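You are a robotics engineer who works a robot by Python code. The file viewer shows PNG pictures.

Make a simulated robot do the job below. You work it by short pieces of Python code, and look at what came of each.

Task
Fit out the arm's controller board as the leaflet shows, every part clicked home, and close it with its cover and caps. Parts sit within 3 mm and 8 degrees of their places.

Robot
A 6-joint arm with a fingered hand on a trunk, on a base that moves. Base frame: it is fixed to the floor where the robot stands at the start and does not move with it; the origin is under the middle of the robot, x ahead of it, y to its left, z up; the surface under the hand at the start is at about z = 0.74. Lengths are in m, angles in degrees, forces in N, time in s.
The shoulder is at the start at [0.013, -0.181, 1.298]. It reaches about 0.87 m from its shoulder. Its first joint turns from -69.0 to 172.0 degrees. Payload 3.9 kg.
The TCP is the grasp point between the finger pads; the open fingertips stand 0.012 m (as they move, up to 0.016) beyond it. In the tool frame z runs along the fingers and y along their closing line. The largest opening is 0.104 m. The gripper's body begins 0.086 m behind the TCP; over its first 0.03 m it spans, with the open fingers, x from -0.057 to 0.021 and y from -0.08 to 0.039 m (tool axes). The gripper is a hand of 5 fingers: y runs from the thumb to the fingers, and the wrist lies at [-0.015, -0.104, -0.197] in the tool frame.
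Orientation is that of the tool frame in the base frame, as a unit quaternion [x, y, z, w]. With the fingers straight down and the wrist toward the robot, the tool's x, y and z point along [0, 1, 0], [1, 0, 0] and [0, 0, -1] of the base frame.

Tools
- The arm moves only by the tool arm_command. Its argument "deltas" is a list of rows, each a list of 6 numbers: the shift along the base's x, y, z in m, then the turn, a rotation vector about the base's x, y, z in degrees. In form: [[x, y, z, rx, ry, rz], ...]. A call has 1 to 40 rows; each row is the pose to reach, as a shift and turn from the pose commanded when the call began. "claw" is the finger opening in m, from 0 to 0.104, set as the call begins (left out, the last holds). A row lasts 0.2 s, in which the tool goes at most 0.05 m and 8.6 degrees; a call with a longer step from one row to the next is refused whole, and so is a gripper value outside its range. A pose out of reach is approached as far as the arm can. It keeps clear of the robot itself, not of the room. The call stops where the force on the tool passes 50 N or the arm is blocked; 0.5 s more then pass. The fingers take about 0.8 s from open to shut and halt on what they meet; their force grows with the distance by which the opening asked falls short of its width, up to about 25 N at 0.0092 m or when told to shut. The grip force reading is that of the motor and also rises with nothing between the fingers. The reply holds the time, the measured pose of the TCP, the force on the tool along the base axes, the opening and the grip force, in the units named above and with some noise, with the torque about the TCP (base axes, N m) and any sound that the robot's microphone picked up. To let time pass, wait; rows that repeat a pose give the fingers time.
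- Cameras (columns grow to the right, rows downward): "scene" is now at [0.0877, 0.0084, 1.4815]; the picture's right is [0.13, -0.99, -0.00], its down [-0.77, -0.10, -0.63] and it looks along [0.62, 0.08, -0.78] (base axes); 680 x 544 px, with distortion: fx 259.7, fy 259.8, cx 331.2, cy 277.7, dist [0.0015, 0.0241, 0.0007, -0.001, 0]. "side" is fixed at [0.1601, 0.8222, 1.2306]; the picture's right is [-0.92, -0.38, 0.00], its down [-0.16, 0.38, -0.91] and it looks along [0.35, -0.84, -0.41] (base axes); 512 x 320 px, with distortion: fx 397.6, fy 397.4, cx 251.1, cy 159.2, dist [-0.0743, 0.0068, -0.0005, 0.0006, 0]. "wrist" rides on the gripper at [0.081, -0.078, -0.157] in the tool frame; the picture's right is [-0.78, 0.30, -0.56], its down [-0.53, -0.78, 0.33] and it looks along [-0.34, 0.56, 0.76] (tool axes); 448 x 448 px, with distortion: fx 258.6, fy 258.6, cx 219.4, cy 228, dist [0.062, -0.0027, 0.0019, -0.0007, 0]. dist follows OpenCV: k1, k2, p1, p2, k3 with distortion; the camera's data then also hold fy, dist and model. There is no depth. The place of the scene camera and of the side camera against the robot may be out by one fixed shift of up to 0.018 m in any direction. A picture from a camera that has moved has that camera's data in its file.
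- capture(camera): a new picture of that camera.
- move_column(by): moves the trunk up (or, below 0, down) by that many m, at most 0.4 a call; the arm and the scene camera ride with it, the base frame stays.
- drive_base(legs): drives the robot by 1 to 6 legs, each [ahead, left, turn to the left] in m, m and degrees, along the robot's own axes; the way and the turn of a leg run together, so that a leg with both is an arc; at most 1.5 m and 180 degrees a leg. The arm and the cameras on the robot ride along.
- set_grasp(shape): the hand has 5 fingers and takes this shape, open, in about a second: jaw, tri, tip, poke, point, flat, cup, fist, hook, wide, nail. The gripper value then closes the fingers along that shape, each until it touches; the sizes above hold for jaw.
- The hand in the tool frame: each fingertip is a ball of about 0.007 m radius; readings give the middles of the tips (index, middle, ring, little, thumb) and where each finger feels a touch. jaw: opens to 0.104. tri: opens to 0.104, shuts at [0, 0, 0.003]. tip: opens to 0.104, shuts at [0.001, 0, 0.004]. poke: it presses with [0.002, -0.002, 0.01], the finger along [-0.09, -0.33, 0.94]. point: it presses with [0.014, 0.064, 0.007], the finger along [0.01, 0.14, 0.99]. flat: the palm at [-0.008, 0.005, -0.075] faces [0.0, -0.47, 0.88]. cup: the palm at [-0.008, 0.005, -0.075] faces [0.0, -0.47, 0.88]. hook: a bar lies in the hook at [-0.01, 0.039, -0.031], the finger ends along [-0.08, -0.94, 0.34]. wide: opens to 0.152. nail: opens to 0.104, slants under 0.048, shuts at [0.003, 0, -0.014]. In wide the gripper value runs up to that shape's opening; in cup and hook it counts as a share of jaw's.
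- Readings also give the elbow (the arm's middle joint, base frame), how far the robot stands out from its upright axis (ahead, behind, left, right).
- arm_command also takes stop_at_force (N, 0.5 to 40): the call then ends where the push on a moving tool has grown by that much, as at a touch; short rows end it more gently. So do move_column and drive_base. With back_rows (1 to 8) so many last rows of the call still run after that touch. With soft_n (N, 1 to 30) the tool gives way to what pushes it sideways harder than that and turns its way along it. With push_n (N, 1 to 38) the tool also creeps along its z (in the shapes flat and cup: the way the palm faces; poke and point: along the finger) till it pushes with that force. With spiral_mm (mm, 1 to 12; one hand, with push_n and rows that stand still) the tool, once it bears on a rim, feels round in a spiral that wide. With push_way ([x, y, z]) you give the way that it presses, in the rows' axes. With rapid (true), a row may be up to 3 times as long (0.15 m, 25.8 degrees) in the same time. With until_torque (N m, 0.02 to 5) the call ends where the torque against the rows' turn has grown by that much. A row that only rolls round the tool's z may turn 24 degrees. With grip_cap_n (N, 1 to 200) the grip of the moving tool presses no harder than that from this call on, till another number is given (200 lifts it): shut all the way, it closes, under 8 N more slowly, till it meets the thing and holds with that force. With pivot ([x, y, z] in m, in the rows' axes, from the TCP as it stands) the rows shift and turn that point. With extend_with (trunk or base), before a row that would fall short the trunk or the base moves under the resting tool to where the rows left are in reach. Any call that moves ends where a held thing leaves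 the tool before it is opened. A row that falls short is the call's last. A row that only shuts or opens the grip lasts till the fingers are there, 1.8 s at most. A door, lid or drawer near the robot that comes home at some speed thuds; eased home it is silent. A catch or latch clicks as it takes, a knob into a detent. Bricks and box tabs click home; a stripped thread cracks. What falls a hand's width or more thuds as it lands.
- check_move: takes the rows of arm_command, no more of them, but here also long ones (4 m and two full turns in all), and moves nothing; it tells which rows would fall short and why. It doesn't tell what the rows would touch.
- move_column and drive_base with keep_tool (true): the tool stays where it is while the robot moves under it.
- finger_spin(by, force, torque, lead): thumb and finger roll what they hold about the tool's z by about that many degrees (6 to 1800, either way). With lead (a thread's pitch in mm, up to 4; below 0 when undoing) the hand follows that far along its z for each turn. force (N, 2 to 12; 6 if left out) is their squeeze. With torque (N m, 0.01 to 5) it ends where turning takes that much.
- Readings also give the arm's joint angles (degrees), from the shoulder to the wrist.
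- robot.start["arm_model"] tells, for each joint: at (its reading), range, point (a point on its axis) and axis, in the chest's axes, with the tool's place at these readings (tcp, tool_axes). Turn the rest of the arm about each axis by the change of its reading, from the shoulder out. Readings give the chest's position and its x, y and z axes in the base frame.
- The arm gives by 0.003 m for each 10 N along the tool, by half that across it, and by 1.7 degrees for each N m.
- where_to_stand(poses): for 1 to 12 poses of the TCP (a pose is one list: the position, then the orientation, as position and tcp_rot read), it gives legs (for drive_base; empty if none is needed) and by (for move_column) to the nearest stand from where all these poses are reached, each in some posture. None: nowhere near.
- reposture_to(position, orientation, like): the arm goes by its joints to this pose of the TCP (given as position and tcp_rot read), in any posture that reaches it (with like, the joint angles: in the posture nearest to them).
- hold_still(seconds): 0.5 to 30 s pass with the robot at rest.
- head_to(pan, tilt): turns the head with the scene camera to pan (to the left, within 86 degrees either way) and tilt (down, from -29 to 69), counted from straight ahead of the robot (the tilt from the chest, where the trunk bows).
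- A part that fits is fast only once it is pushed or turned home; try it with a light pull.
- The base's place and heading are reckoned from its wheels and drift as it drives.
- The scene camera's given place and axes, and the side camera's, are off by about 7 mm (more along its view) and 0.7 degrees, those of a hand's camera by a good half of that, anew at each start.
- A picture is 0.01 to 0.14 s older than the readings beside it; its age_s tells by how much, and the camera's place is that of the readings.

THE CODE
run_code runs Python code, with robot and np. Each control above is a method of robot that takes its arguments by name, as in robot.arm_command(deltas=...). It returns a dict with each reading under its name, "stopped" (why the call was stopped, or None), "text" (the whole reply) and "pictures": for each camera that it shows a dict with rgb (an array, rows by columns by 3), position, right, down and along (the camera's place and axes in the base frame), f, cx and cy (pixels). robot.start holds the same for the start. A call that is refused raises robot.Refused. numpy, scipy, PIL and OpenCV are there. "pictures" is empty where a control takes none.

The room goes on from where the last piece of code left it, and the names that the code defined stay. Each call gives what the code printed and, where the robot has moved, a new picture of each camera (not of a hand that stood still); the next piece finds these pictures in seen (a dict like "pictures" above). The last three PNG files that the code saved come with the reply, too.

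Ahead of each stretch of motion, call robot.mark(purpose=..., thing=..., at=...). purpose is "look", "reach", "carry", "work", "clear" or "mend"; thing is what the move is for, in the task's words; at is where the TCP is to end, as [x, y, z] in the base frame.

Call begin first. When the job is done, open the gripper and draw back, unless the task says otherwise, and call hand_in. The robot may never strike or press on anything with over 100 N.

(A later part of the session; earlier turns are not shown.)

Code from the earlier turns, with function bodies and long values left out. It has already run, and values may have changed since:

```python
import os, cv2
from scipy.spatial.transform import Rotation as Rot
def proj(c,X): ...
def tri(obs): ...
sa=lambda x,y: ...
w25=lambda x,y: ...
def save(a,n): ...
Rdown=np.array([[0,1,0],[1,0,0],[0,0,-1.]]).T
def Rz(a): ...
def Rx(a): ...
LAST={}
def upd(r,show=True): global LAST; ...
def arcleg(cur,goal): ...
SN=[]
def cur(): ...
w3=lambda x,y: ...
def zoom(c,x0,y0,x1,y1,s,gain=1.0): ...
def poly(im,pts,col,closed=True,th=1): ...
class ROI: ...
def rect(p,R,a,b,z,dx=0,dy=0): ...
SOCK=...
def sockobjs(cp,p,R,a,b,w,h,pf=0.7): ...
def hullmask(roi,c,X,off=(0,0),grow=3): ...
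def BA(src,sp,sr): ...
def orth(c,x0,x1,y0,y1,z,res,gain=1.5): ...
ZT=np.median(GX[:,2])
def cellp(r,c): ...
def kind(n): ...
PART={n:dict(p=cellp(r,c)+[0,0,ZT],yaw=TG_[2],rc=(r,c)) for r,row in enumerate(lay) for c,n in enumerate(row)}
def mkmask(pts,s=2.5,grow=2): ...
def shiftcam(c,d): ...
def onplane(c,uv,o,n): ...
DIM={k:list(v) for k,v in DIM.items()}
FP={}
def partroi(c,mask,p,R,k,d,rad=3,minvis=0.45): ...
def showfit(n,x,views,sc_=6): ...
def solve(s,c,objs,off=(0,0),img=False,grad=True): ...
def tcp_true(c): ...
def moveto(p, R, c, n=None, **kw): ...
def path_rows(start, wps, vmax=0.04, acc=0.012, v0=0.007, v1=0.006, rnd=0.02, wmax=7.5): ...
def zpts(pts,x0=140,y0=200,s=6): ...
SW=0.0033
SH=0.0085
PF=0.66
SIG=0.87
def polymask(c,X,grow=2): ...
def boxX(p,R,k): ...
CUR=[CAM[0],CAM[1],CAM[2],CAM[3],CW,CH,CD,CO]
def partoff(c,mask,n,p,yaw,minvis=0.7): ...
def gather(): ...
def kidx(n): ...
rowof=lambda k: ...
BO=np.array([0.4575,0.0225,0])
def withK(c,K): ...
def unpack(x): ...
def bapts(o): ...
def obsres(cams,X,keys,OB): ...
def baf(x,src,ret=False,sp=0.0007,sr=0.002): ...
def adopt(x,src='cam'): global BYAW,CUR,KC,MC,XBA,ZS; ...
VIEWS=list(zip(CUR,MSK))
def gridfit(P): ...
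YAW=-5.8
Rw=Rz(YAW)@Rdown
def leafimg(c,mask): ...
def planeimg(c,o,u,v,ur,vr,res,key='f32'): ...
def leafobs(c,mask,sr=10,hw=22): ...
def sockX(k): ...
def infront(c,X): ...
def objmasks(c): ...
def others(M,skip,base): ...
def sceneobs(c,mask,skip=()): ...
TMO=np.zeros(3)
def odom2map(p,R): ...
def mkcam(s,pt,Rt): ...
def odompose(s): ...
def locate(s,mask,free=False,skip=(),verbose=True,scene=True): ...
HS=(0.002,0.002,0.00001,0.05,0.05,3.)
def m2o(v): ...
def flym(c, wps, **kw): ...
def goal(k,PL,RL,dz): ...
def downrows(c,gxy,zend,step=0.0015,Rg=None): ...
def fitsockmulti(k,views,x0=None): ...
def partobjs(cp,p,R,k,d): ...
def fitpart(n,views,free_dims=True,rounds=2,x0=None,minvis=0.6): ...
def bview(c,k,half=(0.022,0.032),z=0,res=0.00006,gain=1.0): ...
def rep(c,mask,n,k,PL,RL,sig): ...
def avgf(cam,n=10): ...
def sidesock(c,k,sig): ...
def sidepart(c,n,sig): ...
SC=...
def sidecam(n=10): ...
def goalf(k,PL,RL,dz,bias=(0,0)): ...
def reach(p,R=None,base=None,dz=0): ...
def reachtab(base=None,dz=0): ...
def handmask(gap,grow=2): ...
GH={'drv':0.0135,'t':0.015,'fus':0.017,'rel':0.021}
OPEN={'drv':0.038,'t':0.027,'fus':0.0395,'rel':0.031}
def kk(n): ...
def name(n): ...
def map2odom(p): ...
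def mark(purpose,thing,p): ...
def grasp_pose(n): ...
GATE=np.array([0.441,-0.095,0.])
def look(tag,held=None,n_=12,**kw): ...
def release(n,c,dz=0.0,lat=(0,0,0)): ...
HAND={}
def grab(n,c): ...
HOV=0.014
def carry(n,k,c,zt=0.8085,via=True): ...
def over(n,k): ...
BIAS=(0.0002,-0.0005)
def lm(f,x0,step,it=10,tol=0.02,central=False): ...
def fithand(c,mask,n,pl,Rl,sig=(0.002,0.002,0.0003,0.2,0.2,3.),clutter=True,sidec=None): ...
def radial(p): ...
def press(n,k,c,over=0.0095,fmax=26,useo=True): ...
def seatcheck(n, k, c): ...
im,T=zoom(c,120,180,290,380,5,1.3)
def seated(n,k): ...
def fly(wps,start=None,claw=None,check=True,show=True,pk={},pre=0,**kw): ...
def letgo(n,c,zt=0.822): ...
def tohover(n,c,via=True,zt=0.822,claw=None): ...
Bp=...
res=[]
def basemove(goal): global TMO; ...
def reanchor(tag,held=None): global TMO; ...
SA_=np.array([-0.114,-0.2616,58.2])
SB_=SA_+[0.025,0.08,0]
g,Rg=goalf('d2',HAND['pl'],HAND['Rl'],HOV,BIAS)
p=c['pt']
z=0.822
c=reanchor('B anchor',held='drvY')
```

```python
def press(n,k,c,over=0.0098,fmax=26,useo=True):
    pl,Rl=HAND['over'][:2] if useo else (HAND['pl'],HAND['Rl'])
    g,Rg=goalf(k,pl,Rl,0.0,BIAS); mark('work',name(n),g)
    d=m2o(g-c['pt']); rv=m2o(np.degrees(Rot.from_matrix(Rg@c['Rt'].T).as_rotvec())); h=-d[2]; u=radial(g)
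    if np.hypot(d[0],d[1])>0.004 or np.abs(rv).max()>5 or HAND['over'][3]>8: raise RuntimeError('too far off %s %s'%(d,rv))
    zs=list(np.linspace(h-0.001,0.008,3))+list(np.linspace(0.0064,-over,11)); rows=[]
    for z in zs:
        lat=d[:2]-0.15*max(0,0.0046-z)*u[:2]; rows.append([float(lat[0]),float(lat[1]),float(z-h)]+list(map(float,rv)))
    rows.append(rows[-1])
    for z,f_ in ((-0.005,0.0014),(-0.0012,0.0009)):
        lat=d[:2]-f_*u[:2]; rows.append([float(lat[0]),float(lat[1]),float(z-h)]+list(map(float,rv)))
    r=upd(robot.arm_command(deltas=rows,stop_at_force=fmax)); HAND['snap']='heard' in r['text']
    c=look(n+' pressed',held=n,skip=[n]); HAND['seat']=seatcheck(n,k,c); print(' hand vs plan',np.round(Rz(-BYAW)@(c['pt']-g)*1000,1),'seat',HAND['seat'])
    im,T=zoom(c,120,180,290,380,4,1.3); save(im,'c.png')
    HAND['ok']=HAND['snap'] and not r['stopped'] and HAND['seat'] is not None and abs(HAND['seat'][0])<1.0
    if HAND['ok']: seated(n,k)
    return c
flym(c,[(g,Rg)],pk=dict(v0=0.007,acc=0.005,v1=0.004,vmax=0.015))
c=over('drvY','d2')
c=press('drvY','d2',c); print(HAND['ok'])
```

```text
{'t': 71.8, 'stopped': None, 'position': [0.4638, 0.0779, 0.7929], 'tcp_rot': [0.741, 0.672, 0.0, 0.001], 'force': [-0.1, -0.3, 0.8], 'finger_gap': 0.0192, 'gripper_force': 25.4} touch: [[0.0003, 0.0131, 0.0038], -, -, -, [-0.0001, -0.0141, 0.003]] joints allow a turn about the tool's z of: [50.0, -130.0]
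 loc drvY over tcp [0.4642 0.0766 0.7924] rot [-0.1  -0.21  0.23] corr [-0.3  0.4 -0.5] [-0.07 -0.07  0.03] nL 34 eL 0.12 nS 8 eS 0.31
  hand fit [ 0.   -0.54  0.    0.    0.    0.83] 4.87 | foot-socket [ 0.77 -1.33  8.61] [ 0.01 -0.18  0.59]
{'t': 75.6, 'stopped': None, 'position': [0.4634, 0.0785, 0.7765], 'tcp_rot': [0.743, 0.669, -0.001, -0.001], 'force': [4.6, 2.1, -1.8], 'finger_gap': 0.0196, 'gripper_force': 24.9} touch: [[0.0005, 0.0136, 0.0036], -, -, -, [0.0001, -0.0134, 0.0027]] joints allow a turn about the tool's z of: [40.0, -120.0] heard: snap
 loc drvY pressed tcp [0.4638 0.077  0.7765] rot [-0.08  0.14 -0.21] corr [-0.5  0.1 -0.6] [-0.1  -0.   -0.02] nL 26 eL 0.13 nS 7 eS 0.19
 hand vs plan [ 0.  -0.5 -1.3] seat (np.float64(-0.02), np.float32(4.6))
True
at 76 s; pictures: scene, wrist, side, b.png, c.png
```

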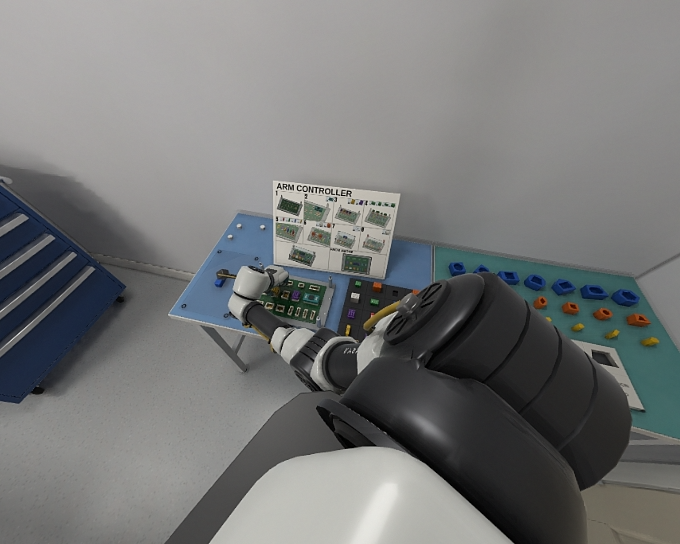

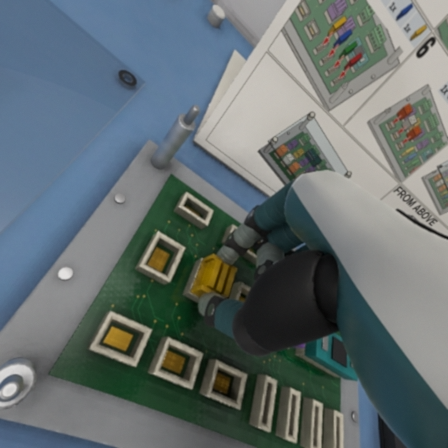

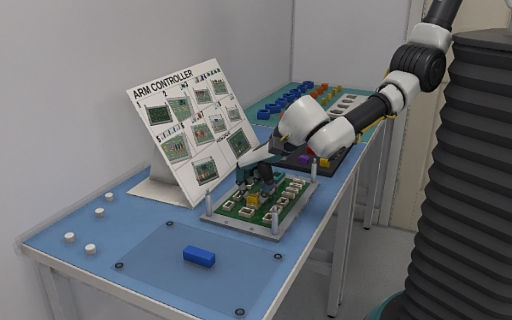

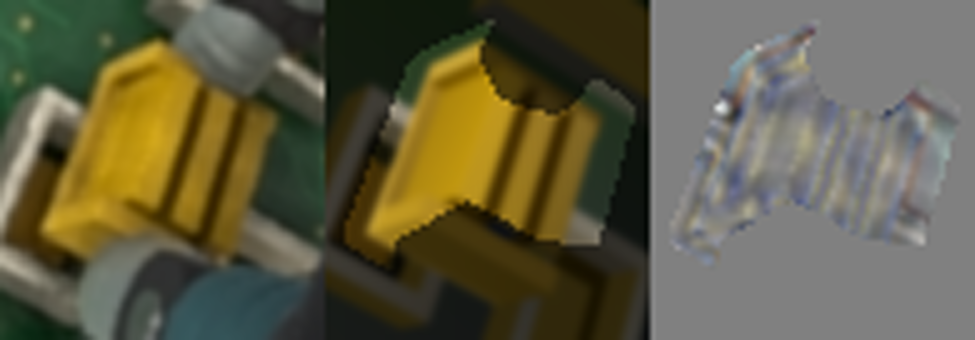

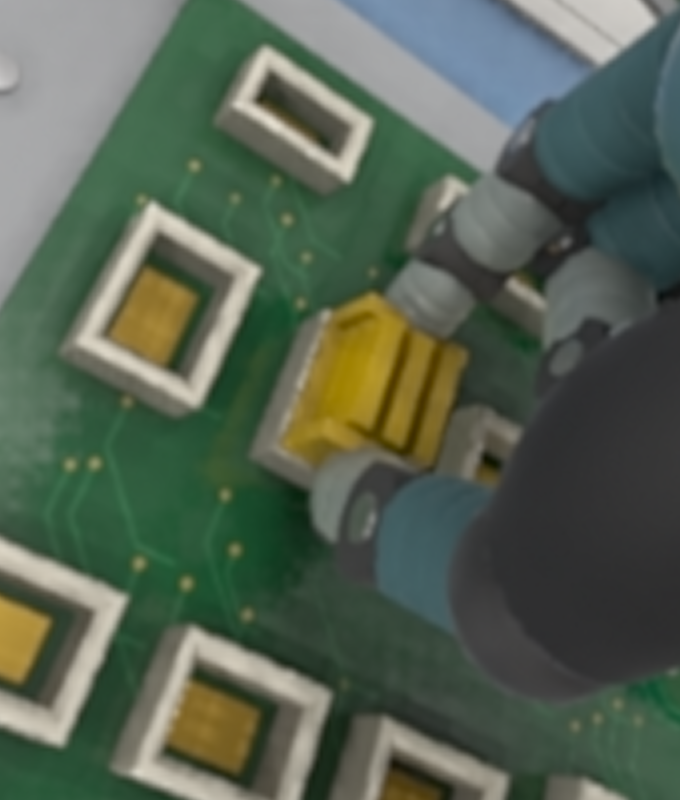

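```python
def press(n,k,c,over=0.0098,fmax=26,useo=True):
    pl,Rl=HAND['over'][:2] if useo else (HAND['pl'],HAND['Rl'])
    g,Rg=goalf(k,pl,Rl,0.0,BIAS); mark('work',name(n),g)
    d=m2o(g-c['pt']); rv=m2o(np.degrees(Rot.from_matrix(Rg@c['Rt'].T).as_rotvec())); h=-d[2]; u=radial(g)
    if np.hypot(d[0],d[1])>0.004 or np.abs(rv).max()>5 or HAND['over'][3]>8: raise RuntimeError('too far off %s %s'%(d,rv))
    zs=list(np.linspace(h-0.001,0.008,3))+list(np.linspace(0.0064,-over,11)); rows=[]
    for z in zs:
        lat=d[:2]-0.13*max(0,0.0046-z)*u[:2]; rows.append([float(lat[0]),float(lat[1]),float(z-h)]+list(map(float,rv)))
    rows.append(rows[-1])
    for z,f_ in ((-0.005,0.0009),(-0.0014,0.0002)):
        lat=d[:2]-f_*u[:2]; rows.append([float(lat[0]),float(lat[1]),float(z-h)]+list(map(float,rv)))
    r=upd(robot.arm_command(deltas=rows,stop_at_force=fmax)); HAND['snap']='heard' in r['text']
    c=look(n+' pressed',held=n,skip=[n]); HAND['seat']=seatcheck(n,k,c); print(' hand vs plan',np.round(Rz(-BYAW)@(c['pt']-g)*1000,1),'seat',HAND['seat'])
    im,T=zoom(c,120,180,290,380,4,1.3); save(im,'c.png')
    HAND['ok']=HAND['snap'] and not r['stopped'] and HAND['seat'] is not None and abs(HAND['seat'][0])<1.0
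    if HAND['ok']: seated(n,k)
    return c
def upd(r,show=True):
    global LAST
    LAST=r
    if show: print('t',r.get('t'),r.get('position'),'F',r.get('force'),'gap',r.get('finger_gap'),r.get('gripper_force'),*[l for l in r['text'].split('\n') if not any(l.startswith(s) for s in ('t:','position','tcp_rot','force:','wrist_torque','finger_gap','gripper_force','shape','fingertips','joint','elbow','trunk travel','robot x','stands out','chest','head pan'))])
    return r
letgo('drvY',c)
c=tohover('drvP3',c); c=grab('drvP3',c); c=carry('drvP3','d3',c); c=press('drvP3','d3',c); print(HAND['ok'])
```

```text
t 81.3 [0.3438, -0.2493, 0.7943] F [0.6, -0.5, -0.7] gap 0.0383 0.1
 loc drvP3 hover tcp [ 0.3431 -0.2491  0.7945] rot [0.16 0.02 0.13] corr [-1.7  0.9  0.1] [-0.16 -0.13 -0.12] nL 12 eL 0.06 nS 8 eS 0.16
 to go [  2.2  -0.8 -24.9]
 part off grid [0.1 0.1] -5.7 3.2
t 83.9 [0.3452, -0.2479, 0.7695] F [1.6, 0.8, -0.2] gap 0.0175 25.4 mean force: [0.43, -0.03, -0.04] touch: [[0.0, 0.0136, 0.004], -, -, -, [0.0, -0.0138, 0.0028]]
 loc drvP3 closed tcp [ 0.3456 -0.2494  0.7691] rot [-0.   -0.1  -0.13] corr [-0.6  0.3 -0.2] [-0.05 -0.18 -0.17] nL 7 eL 0.07 nS 7 eS 0.24
 in hand by grid [-0.3 -0.  13. ] fit [-0.71  0.19  0.    0.    0.   -0.04] 2.8
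t 87.8 [0.4615, 0.0377, 0.7913] F [-1.1, -0.5, 0.1] gap 0.0172 25.3 touch: [[0.0002, 0.0127, 0.0036], -, -, -, [0.0003, -0.0143, 0.0035]]
 loc drvP3 over tcp [0.4615 0.0376 0.791 ] rot [-0.08  0.11 -0.04] corr [-0.4  1.   0.1] [-0.11 -0.04  0.08] nL 37 eL 0.09 nS 10 eS 0.12
  hand fit [-0.2  -0.05  0.    0.    0.   -0.4 ] 3.73 | foot-socket [ 1.05 -2.31  7.83] [-0.1   0.2  -0.42]
t 91.5 [0.459, 0.0407, 0.7767] F [0.1, 1.3, 1.4] gap 0.0173 25.0 touch: [[-0.0001, 0.0133, 0.0032], -, -, -, [-0.0002, -0.0136, 0.0026]] heard: snap
 loc drvP3 pressed tcp [0.4606 0.0398 0.7766] rot [ 0.05 -0.28  0.44] corr [ 0.1  0.7 -0.1] [-0.13 -0.09 -0.02] nL 32 eL 0.1 nS 9 eS 0.12
 hand vs plan [-0.2  0.3 -0.6] seat (np.float64(-0.27), np.float32(3.4))
True
at 91 s; pictures: scene, wrist, side, a.png, b.png, c.png
```

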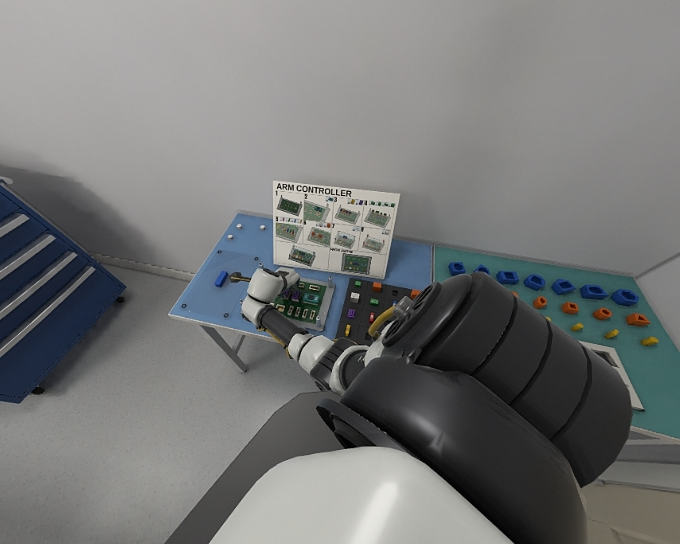

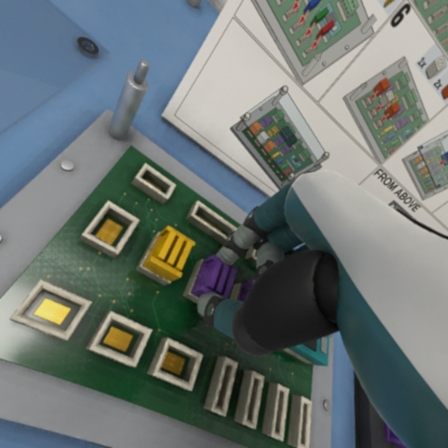

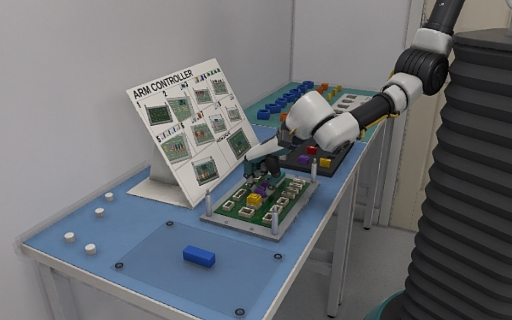

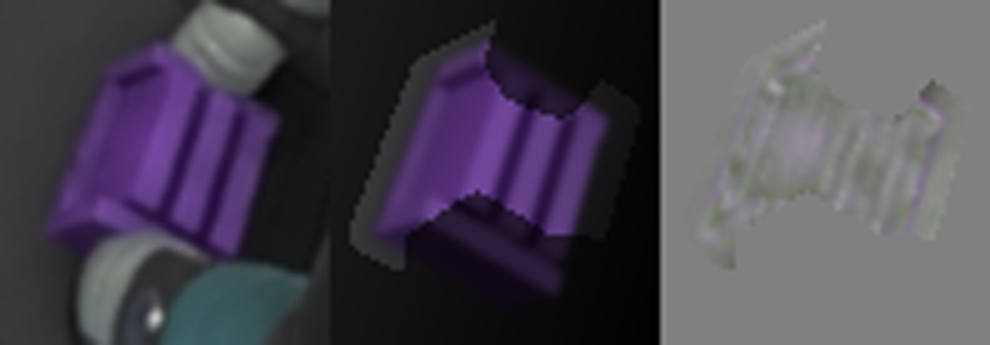

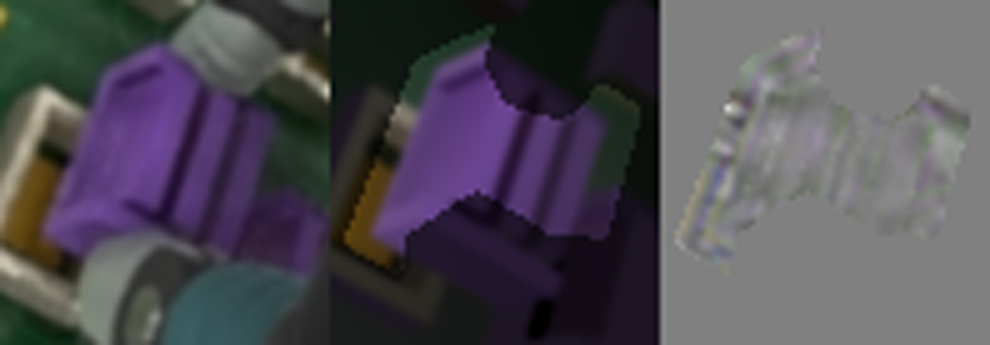

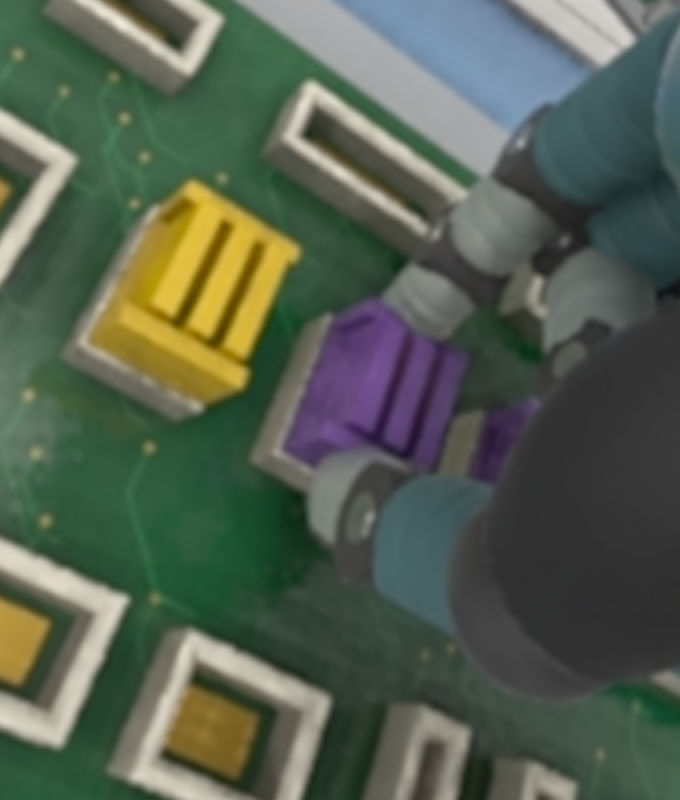

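```python
LOC=[]
_locate=locate
def locate(s,mask,**kw):
    c=_locate(s,mask,**kw); c['mask']=mask; c['state']={n:dict(P_) for n,P_ in PART.items()}; LOC.append(c); return c
letgo('drvP3',c)
c=tohover('drvP2',c); c=grab('drvP2',c); c=carry('drvP2','d1',c); c=press('drvP2','d1',c); print(HAND['ok'])
```

```text
t 96.0 [0.4122, -0.1886, 0.7947] F [-0.2, 0.8, -0.1] gap 0.0383 0.1
 loc drvP2 hover tcp [ 0.411  -0.1893  0.7943] rot [ 0.03  0.14 -0.09] corr [-1.6  1.4 -0.1] [-0.13  0.01 -0.14] nL 27 eL 0.07 nS 5 eS 0.27
 to go [  0.8  -0.9 -24.7]
 part off grid [0.7 0.3] -5.7 3.2
t 98.8 [0.4134, -0.1903, 0.769] F [-0.5, -0.2, 0.5] gap 0.02 24.7 mean force: [0.08, 0.14, 0.14] touch: [[0.0002, 0.0129, 0.0037], -, -, -, [-0.0005, -0.0141, 0.0029]]
 loc drvP2 closed tcp [ 0.4125 -0.1903  0.7692] rot [-0.03  0.15 -0.12] corr [-1.7  1.8  0.2] [-0.06 -0.01 -0.08] nL 19 eL 0.06 nS 3 eS 0.23
 in hand by grid [ 0.1 -0.5 13.1] fit [ 0.16 -0.02  0.    0.    0.   -0.15] 2.8
t 102.5 [0.4682, 0.1157, 0.7919] F [0.2, -0.1, -0.3] gap 0.0194 25.2 touch: [[0.0002, 0.0133, 0.0033], -, -, -, [0.0002, -0.0127, 0.0032]]
 loc drvP2 over tcp [0.4686 0.1142 0.7915] rot [-0.07 -0.13  0.49] corr [-0.2  0.4 -0.7] [-0.21  0.07  0.05] nL 25 eL 0.12 nS 4 eS 0.21
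  hand fit [ 0.2  -0.06  0.    0.    0.   -0.4 ] 4.29 | foot-socket [ 1.41 -0.84  8.15] [-0.01 -0.28 -0.01]
t 106.4 [0.4677, 0.1171, 0.777] F [1.8, 1.8, 1.3] gap 0.0192 24.4 touch: [[0.0002, 0.0135, 0.0035], -, -, -, [0.0001, -0.0142, 0.0037]] heard: snap
 loc drvP2 pressed tcp [0.4679 0.115  0.7765] rot [-0.08  0.37  0.45] corr [-0.7  0.2 -0.8] [-0.14  0.09  0.03] nL 18 eL 0.08 nS 3 eS 0.2
 hand vs plan [ 0.3  0.4 -0.9] seat (np.float64(-0.28), np.float32(3.7))
True
at 106 s; pictures: scene, wrist, side, a.png, b.png, c.png
```

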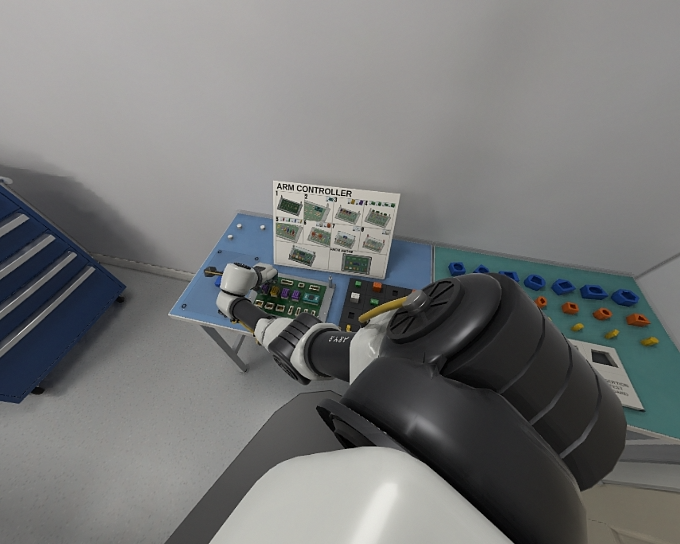

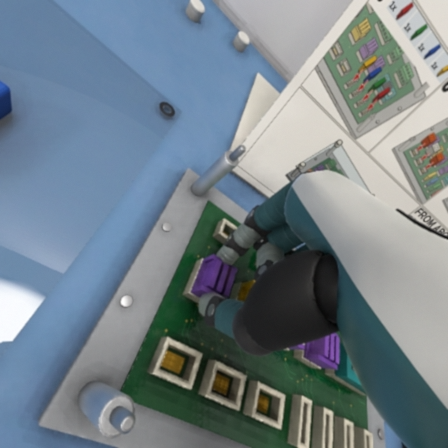

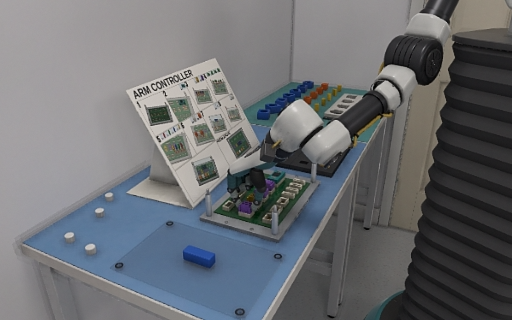

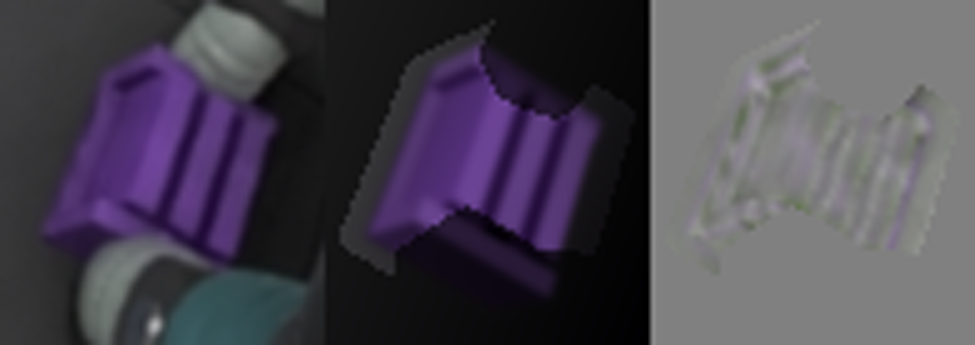

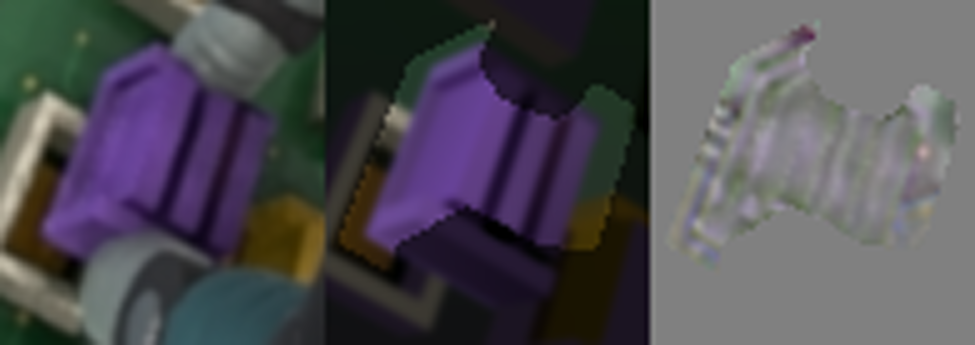

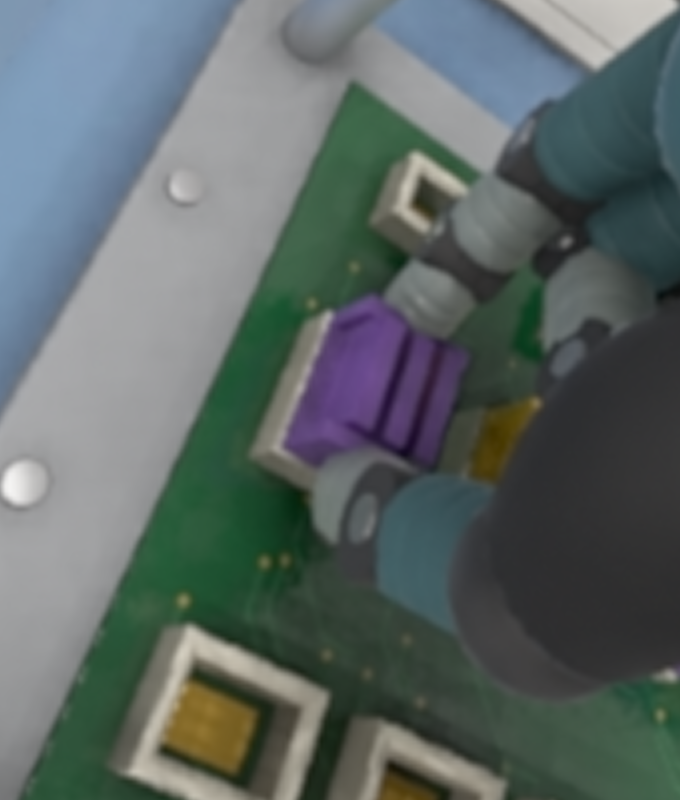

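```python
for n in ('mcu','drvP1','drvP2','drvP3','drvY'): PART[n]['lm']=True; PART[n]['p']=SOCK[PART[n]['at']]['p']-[0,0,0.0002]
X,e=tri([(CUR[2],w25(507,427)),(CUR[3],w25(281,200)),(SC,sa(693,489))]); print('FR tip',X,e)
X2,e=tri([(CUR[2],w25(333,765)),(CUR[1],w25(485,918)),(SC,sa(975,541))]); print('NR tip',X2,e)
X3,e=tri([(CUR[1],w25(346,253)),(c,(241,150)),(SC,sa(437,693))]); print('FL tip',X3,e)
X4,e=tri([(CUR[0],w3(200,360)),(c,(127,425)),(SC,sa(778,785))]); print('NL tip',X4,e)
PT={'FR':X,'NR':X2,'FL':X3,'NL':X4}
for k,v in PT.items(): print(k,Rz(-BYAW)@(v-BO))
tags={s_['tag']:s_ for s_ in SN}
def lockview(tag,tmo):
    global TMO
    keep=TMO; TMO=np.array(tmo); s=tags[tag]; cc=_locate(s,handmask(0.02)|polymask(mkcam(s,*odom2map(*odompose(s))),[odom2map(*odompose(s))[0]+np.array([a,b,z]) for a in(-.016,.016) for b in (-.016,.016) for z in(-.015,.008)]),scene=False,verbose=False); TMO=keep; return cc
V1=lockview('drvP1 pressed',[0,0,0]); V2=lockview('drvY pressed',TMO); V3=lockview('drvP3 pressed',TMO)
rows=[]
for k,vs in (('FR',[CUR[2],CUR[3],SC]),('NR',[CUR[0],CUR[1],CUR[2],SC]),('FL',[V1,V2,V3,c]),('NL',[CUR[0],V2,c,SC])):
    row=[]
    for cc in vs:
        uv=proj(cc,PT[k]-[0,0,0.012]); w=22 if cc is SC else 30; im,T=zoom(cc,uv[0]-w,uv[1]-w,uv[0]+w,uv[1]+w,150/w); im=cv2.resize(im,(300,300)); row.append(im)
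    rows.append(np.hstack(row+[np.zeros((300,300,3),np.uint8)]*(4-len(row))))
save(np.vstack(rows),'a.png')
```

```text
FR tip [ 0.5174 -0.1065  0.8176] [array([ 1.3, -0.3]), array([-0.8, -0.7]), array([0.2, 0.4])]
NR tip [ 0.3635 -0.0893  0.8202] [array([-0.6,  0.1]), array([0.2, 0.6]), array([-0.2, -0. ])]
FL tip [0.5442 0.1436 0.817 ] [array([ 0.5, -0.3]), array([ 1.5, -1.8]), array([0.6, 0.8])]
NL tip [0.3888 0.159  0.8159] [array([-0.3,  0.2]), array([-1.4,  0. ]), array([-0.2, -0.3])]
FR [ 0.0725 -0.1223  0.8176]
NR [-0.0823 -0.1207  0.8202]
FL [0.0741 0.1292 0.817 ]
NL [-0.082   0.1289  0.8159]
at 106 s; pictures: a.png
```

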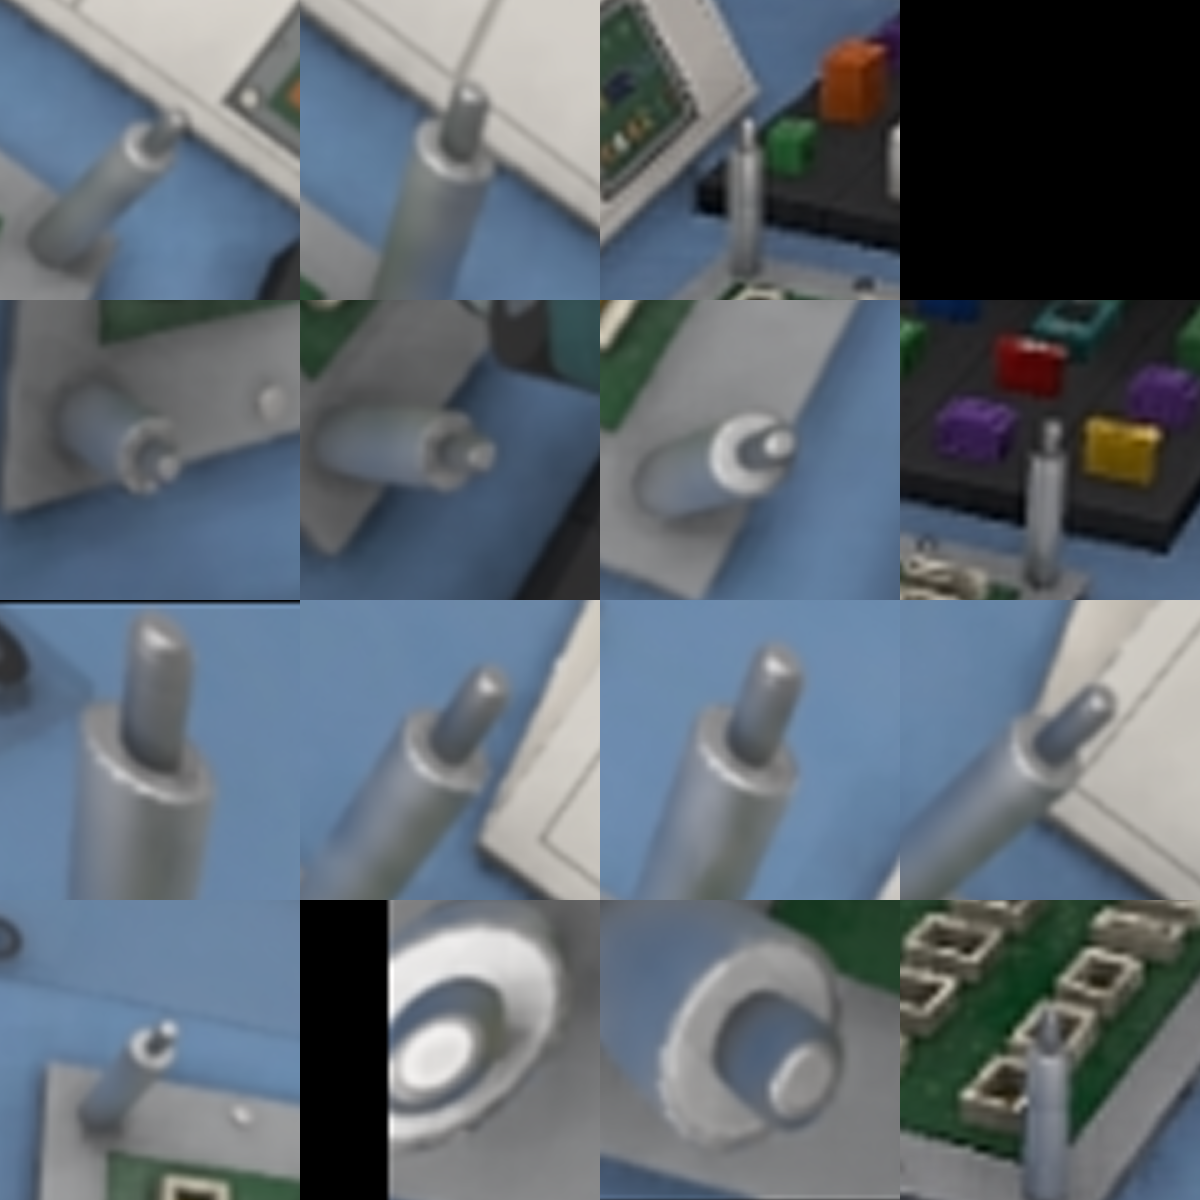

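```python
def Rt_(tilt): return Rz(YAW)@Rx(-tilt)@Rdown
pairs=[('t3','t3'),('t5','t5'),('t2','t2'),('t4','t4'),('fusY','f1'),('fusB','f2'),('fusG','f3'),('fusR','f4'),('relO2','r3'),('relW','r2'),('relO1','r1')]
for n,k in pairs:
    out=[]
    for tl in (0,10,15,20,25):
        v=[reach([p[0],p[1],z],Rt_(tl)) for p,z in ((PART[n]['p'],0.771),(PART[n]['p'],0.825),(SOCK[k]['p'],0.772),(SOCK[k]['p'],0.828))]
        out.append('%2d: '%tl+' '.join('%4.1f'%(min(a[2]/5,a[3]/10,(a[4]-0.02)/0.015,(abs(a[0][4])-8)/4)-a[1]) for a in v))
    print('%-6s'%n,' | '.join(out))
```

```text
t3      0:  6.5  3.7  1.4  4.2 | 10:  6.8  4.6 -13.3  2.3 | 15:  6.8  5.0 -30.1  0.7 | 20:  6.9  5.5 -42.6 -7.6 | 25:  6.9  5.9 -54.9 -23.0
t5      0:  2.9  1.2  4.2  6.0 | 10:  4.1  2.8  2.7  4.9 | 15:  4.7  3.6  1.5  4.1 | 20:  5.4  4.4 -1.6  3.2 | 25:  6.0  5.1 -17.5  2.0
t2      0:  6.9  5.7  5.7  7.0 | 10:  6.6  6.1  4.8  6.3 | 15:  6.4  6.3  4.1  5.8 | 20:  6.1  6.3  3.3  5.2 | 25:  5.8  6.3  2.2  4.5
t4      0:  1.3 -2.8  6.5  7.4 | 10:  2.4 -0.7  5.9  7.1 | 15:  3.1  0.4  5.5  6.8 | 20:  3.8  1.6  4.9  6.4 | 25:  4.5  2.6  4.2  5.9
fusY    0:  6.6  5.9  2.5  2.2 | 10:  6.3  6.5  2.2  1.9 | 15:  6.0  6.3  2.3  1.8 | 20:  5.5  5.7  2.6  2.0 | 25:  4.7  5.1  2.9  2.2
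fusB    0:  4.3  1.2  3.0  3.0 | 10:  5.6  2.6  2.5  2.2 | 15:  6.2  3.2  2.4  2.1 | 20:  6.3  3.9  2.4  2.0 | 25:  6.4  4.4  2.6  2.1
fusG    0:  0.9 -1.7  4.0  4.2 | 10:  1.9 -0.2  2.8  2.8 | 15:  2.5  0.7  2.7  2.5 | 20:  3.2  1.5  2.6  2.3 | 25:  3.9  2.4  2.6  2.2
fusR    0:  5.9  4.2  5.1  5.5 | 10:  6.9  4.9  3.7  3.9 | 15:  7.0  5.3  3.2  3.2 | 20:  7.1  5.7  2.9  2.8 | 25:  7.2  5.5  2.8  2.6
relO2   0:  2.7 -4.6  2.1  1.7 | 10:  4.4  0.1  2.3  1.8 | 15:  5.0  1.2  2.6  1.9 | 20:  5.3  2.1  2.9  2.2 | 25:  5.5  2.9  3.4  2.4
relW    0:  7.0  5.7  2.3  1.6 | 10:  7.1  6.2  2.8  2.0 | 15:  7.1  6.5  3.1  2.2 | 20:  7.0  6.3  2.6  2.6 | 25:  6.8  5.8  1.0  2.8
relO1   0:  6.0  3.8  2.7  1.9 | 10:  6.5  4.7  2.7  2.4 | 15:  6.4  5.1  1.4  2.6 | 20:  6.3  5.4 -4.4  2.9 | 25:  6.1  5.7 -24.6  1.5
at 106 s; pictures: none, as the robot has not moved
```

```python
_po2=partobjs
OCT=np.c_[np.cos(np.arange(8)*np.pi/4+np.pi/8),np.sin(np.arange(8)*np.pi/4+np.pi/8),np.zeros(8)]/np.cos(np.pi/8)*0.974
def partobjs(cp,p,R,k,d):
    O=_po2(cp,p,R,k,d)
    if k[0]=='t':
        npole=int(k[1]); ys=(np.arange(npole)-(npole-1)/2)*0.0075
        O.append(dict(faces=[p+(OCT*d[4]+[d[5],y,d[2]+d[9]])@R.T for y in ys]))
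        O.append(dict(faces=[rect(p,R,0.0007,d[4]*1.7,d[2]+d[9],dx=d[5],dy=y) for y in ys]))
        if (R.T@(cp-p))[0]<-d[0]/2: O.append(dict(faces=[p+np.array([[-d[0]/2,y+sy*d[6]/2,d[8]+sz*d[7]/2] for sy,sz in((1,1),(1,-1),(-1,-1),(-1,1))])@R.T for y in ys]))
    return O
def partroi(c,mask,p,R,k,d,rad=3,minvis=0.45):
    X=[rect(p,R,d[0],d[1],z) for z in (0,d[2])]; roi=ROI(c,X,pad=6,sig=SIG,mask=mask)
    if not roi.ok: return None
    hm=hullmask(roi,c,X,grow=0); full=cv2.contourArea(cv2.convexHull(np.float32(proj(c,np.reshape(X,(-1,3))))))
    if (hm*roi.w).sum()<minvis*full: return None
    if k in('drv','mcu') or k[0]=='t': roi.w=roi.w*hullmask(roi,c,X,grow=rad)
    else: roi.band(c,partobjs(c['position'],p,R,k,d)[:1],rad)
    if k=='fus': roi.w=roi.w*(1-hullmask(roi,c,rect(p,R,0.015,0.009,d[2]),grow=1))
    return roi
for k in ('t2','t3','t4','t5'): DIM[k]=DIM[k][:4]+[0.0026,0.001,0.004,0.0045,0.008,0.0005]
TV=VIEWS[1:7]+[(cc,cc['mask']) for cc in LOC if 'drvP2 hover' in cc['tag'] or 'drvP2 closed' in cc['tag']]
for n in ('t3','t2','t5'):
    o=fitpart(n,TV); FP[n]=o[0]; print(n,o[2],np.round((o[0][:2]-PART[n]['p'][:2])*1000,2),round(o[0][2],1),np.round(o[0][3:]*1000,1),round(o[1],2))
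save(showfit('t3',FP['t3'],TV,5),'a.png')
```

```text
t3 5 [-0.03  0.07] -5.5 [16.1 25.5 18.6  1.   2.6  0.1  4.3  4.1  8.4  0.7] 3.62
t2 6 [-0.13 -0.08] -5.7 [16.2 17.9 18.4  0.8  2.4 -0.1  4.4  4.2  8.3  1. ] 5.02
t5 6 [0.14 0.17] -5.7 [16.2 40.6 18.9  1.8  2.6  0.2  6.   5.6  5.9  0.8] 3.4
at 106 s; pictures: a.png
```

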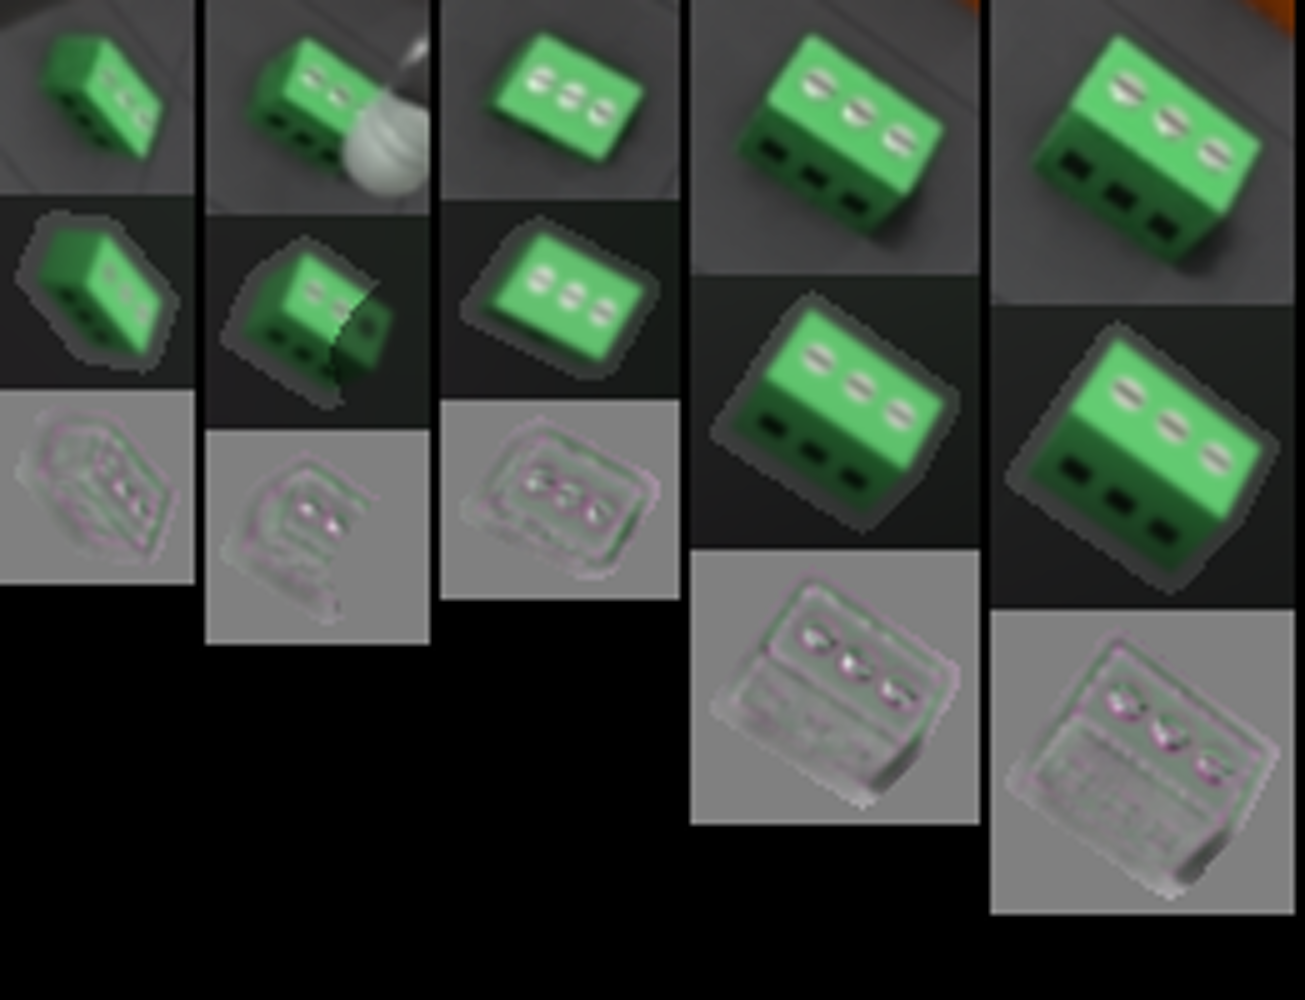

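```python
for k,b in (('t2',0.018),('t3',0.0255),('t4',0.033),('t5',0.0406)): DIM[k]=[0.0161,b,0.0186,0.001,0.0026,0.0,0.0043,0.0041,0.0084,0.0008]
TILT={}
def Rof(n): return Rt_(TILT.get(n,0))
def grasp_pose(n):
    R=Rof(n); return PART[n]['p']+[0,0,GH[kk(n)]-0.0035]-R@[0.0002,-0.0002,0.0035]
def tohover(n,c,via=True,zt=0.822,claw=None,zt2=None):
    g=grasp_pose(n); R=Rof(n); mark('reach',name(n),g); p=c['pt']; R0=c['Rt']; w=[([p[0],p[1],zt],R0)]; zt2=zt2 or zt
    if via: w.append((GATE+[0,0,zt+0.004],R))
    zh=ZT+DIM[kind(n)][2]+0.019
    w+=[([g[0],g[1],zt2],R),([g[0],g[1],zh],R)] if zt2-zh>0.006 else [([g[0],g[1],zh],R)]
    flym(c,w,claw=claw); c=look(n+' hover'); print(' to go',np.round((g-c['pt'])*1000,1)); return c
def grab(n,c):
    g=grasp_pose(n); o=fitpart(n,[(c,handmask(LAST['finger_gap']))],False,minvis=0.4)
    if o is not None:
        d=o[0][:2]-PART[n]['p'][:2]; print(' part off grid',np.round(d*1000,1),round(o[0][2],1),round(o[1],1))
        if np.abs(d).max()>0.002: raise RuntimeError('part not at its place')
        g[:2]+=d
    op=OPEN[kk(n)]
    flym(c,[(g,Rof(n))],pk=dict(v0=0.006,acc=0.004,v1=0.003,vmax=0.012),show=False,claw=op if abs(op-LAST['finger_gap'])>0.004 else None)
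    if LAST['stopped'] or abs(LAST['force'][2])>3: upd(LAST); raise RuntimeError('touched')
    upd(robot.arm_command(deltas=[[0,0,0,0,0,0]],claw=0.0))
    c=look(n+' closed',skip=[n]); P_=PART[n]
    pl=c['Rt'].T@(P_['p']-c['pt']); Rl=c['Rt'].T@Rz(P_['yaw']); P_['at']='hand'
    o=fithand(c,handmask(LAST['finger_gap']),n,pl,Rl,HS); print(' in hand by grid',np.round(pl*1000,1),'fit',np.round(o[2]*[1e3,1e3,1e3,1,1,1],2),round(o[3],1))
    HAND.update(n=n,pl=o[0],Rl=o[1],pl0=pl,Rl0=Rl,ref=c); save(o[4],'a.png')
    return c
def carry(n,k,c,zt=0.8085,via=True,zt0=None):
    g,Rg=goalf(k,HAND['pl'],HAND['Rl'],HOV,BIAS); mark('carry',name(n),g-[0,0,HOV]); p=c['pt']; z=zt+g[2]-HOV-ZS; z0=z if zt0 is None else zt0+g[2]-HOV-ZS
    w=[([p[0],p[1],z0],c['Rt'])]+([(GATE+[0,0,z+0.003],Rg)] if via else [])+[([g[0],g[1],z],Rg),(g,Rg)]
    flym(c,w,pk=dict(v0=0.006,v1=0.004))
    return over(n,k)
letgo('drvP2',c)
c=tohover('t3',c); c=grab('t3',c); c=carry('t3','t3',c)
im,T=zoom(c,120,180,290,380,4,1.3); m=handmask(LAST['finger_gap'])
for ct in cv2.findContours(m,cv2.RETR_EXTERNAL,cv2.CHAIN_APPROX_NONE)[0]: poly(im,T(ct[:,0]),(255,0,0))
save(im,'c.png')
```

```text
t 111.2 [0.4638, -0.2629, 0.7936] F [0.2, 0.2, -0.4] gap 0.0378 0.1
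 loc t3 hover tcp [ 0.4625 -0.2635  0.7938] rot [ 0.17 -0.17 -0.09] corr [-1.   1.2  0.2] [-0.09 -0.11 -0.1 ] nL 17 eL 0.05 nS 6 eS 0.07
 to go [  2.8   1.4 -22.7]
 part off grid [0.  0.1] -5.4 3.2
t 114.6 [0.4667, -0.2603, 0.7708] F [-1.1, 0.0, -0.6] gap 0.011 25.0 mean force: [-0.09, -0.25, 0.07] touch: [[0.0012, 0.0074, 0.0044], -, -, -, [0.0004, -0.0089, 0.0015]]
 loc t3 closed tcp [ 0.4659 -0.2609  0.7708] rot [ 0.15 -0.18 -0.12] corr [-1.2  1.   0.6] [-0.11 -0.07 -0.11] nL 13 eL 0.12 nS 3 eS 0.05
 in hand by grid [-1.2 -0.8 14.7] fit [0.31 0.08 0.   0.   0.   2.5 ] 3.2
t 118.1 [0.518, 0.1077, 0.792] F [0.8, 0.2, 0.3] gap 0.0107 24.9 touch: [[0.0014, 0.0073, 0.0041], -, -, -, [0.0, -0.0084, 0.0021]]
 loc t3 over tcp [0.5185 0.1056 0.7921] rot [-0.04  0.21 -2.21] corr [-0.7  0.5 -0.1] [-0.09  0.05 -0.11] nL 17 eL 0.1 nS 5 eS 0.27
  hand fit [-0.    0.01  0.    0.    0.   -0.25] 6.14 | foot-socket [2.37 1.38 7.22] [-0.22  0.38  0.09]
at 118 s; pictures: scene, wrist, side, a.png, b.png, c.png
```

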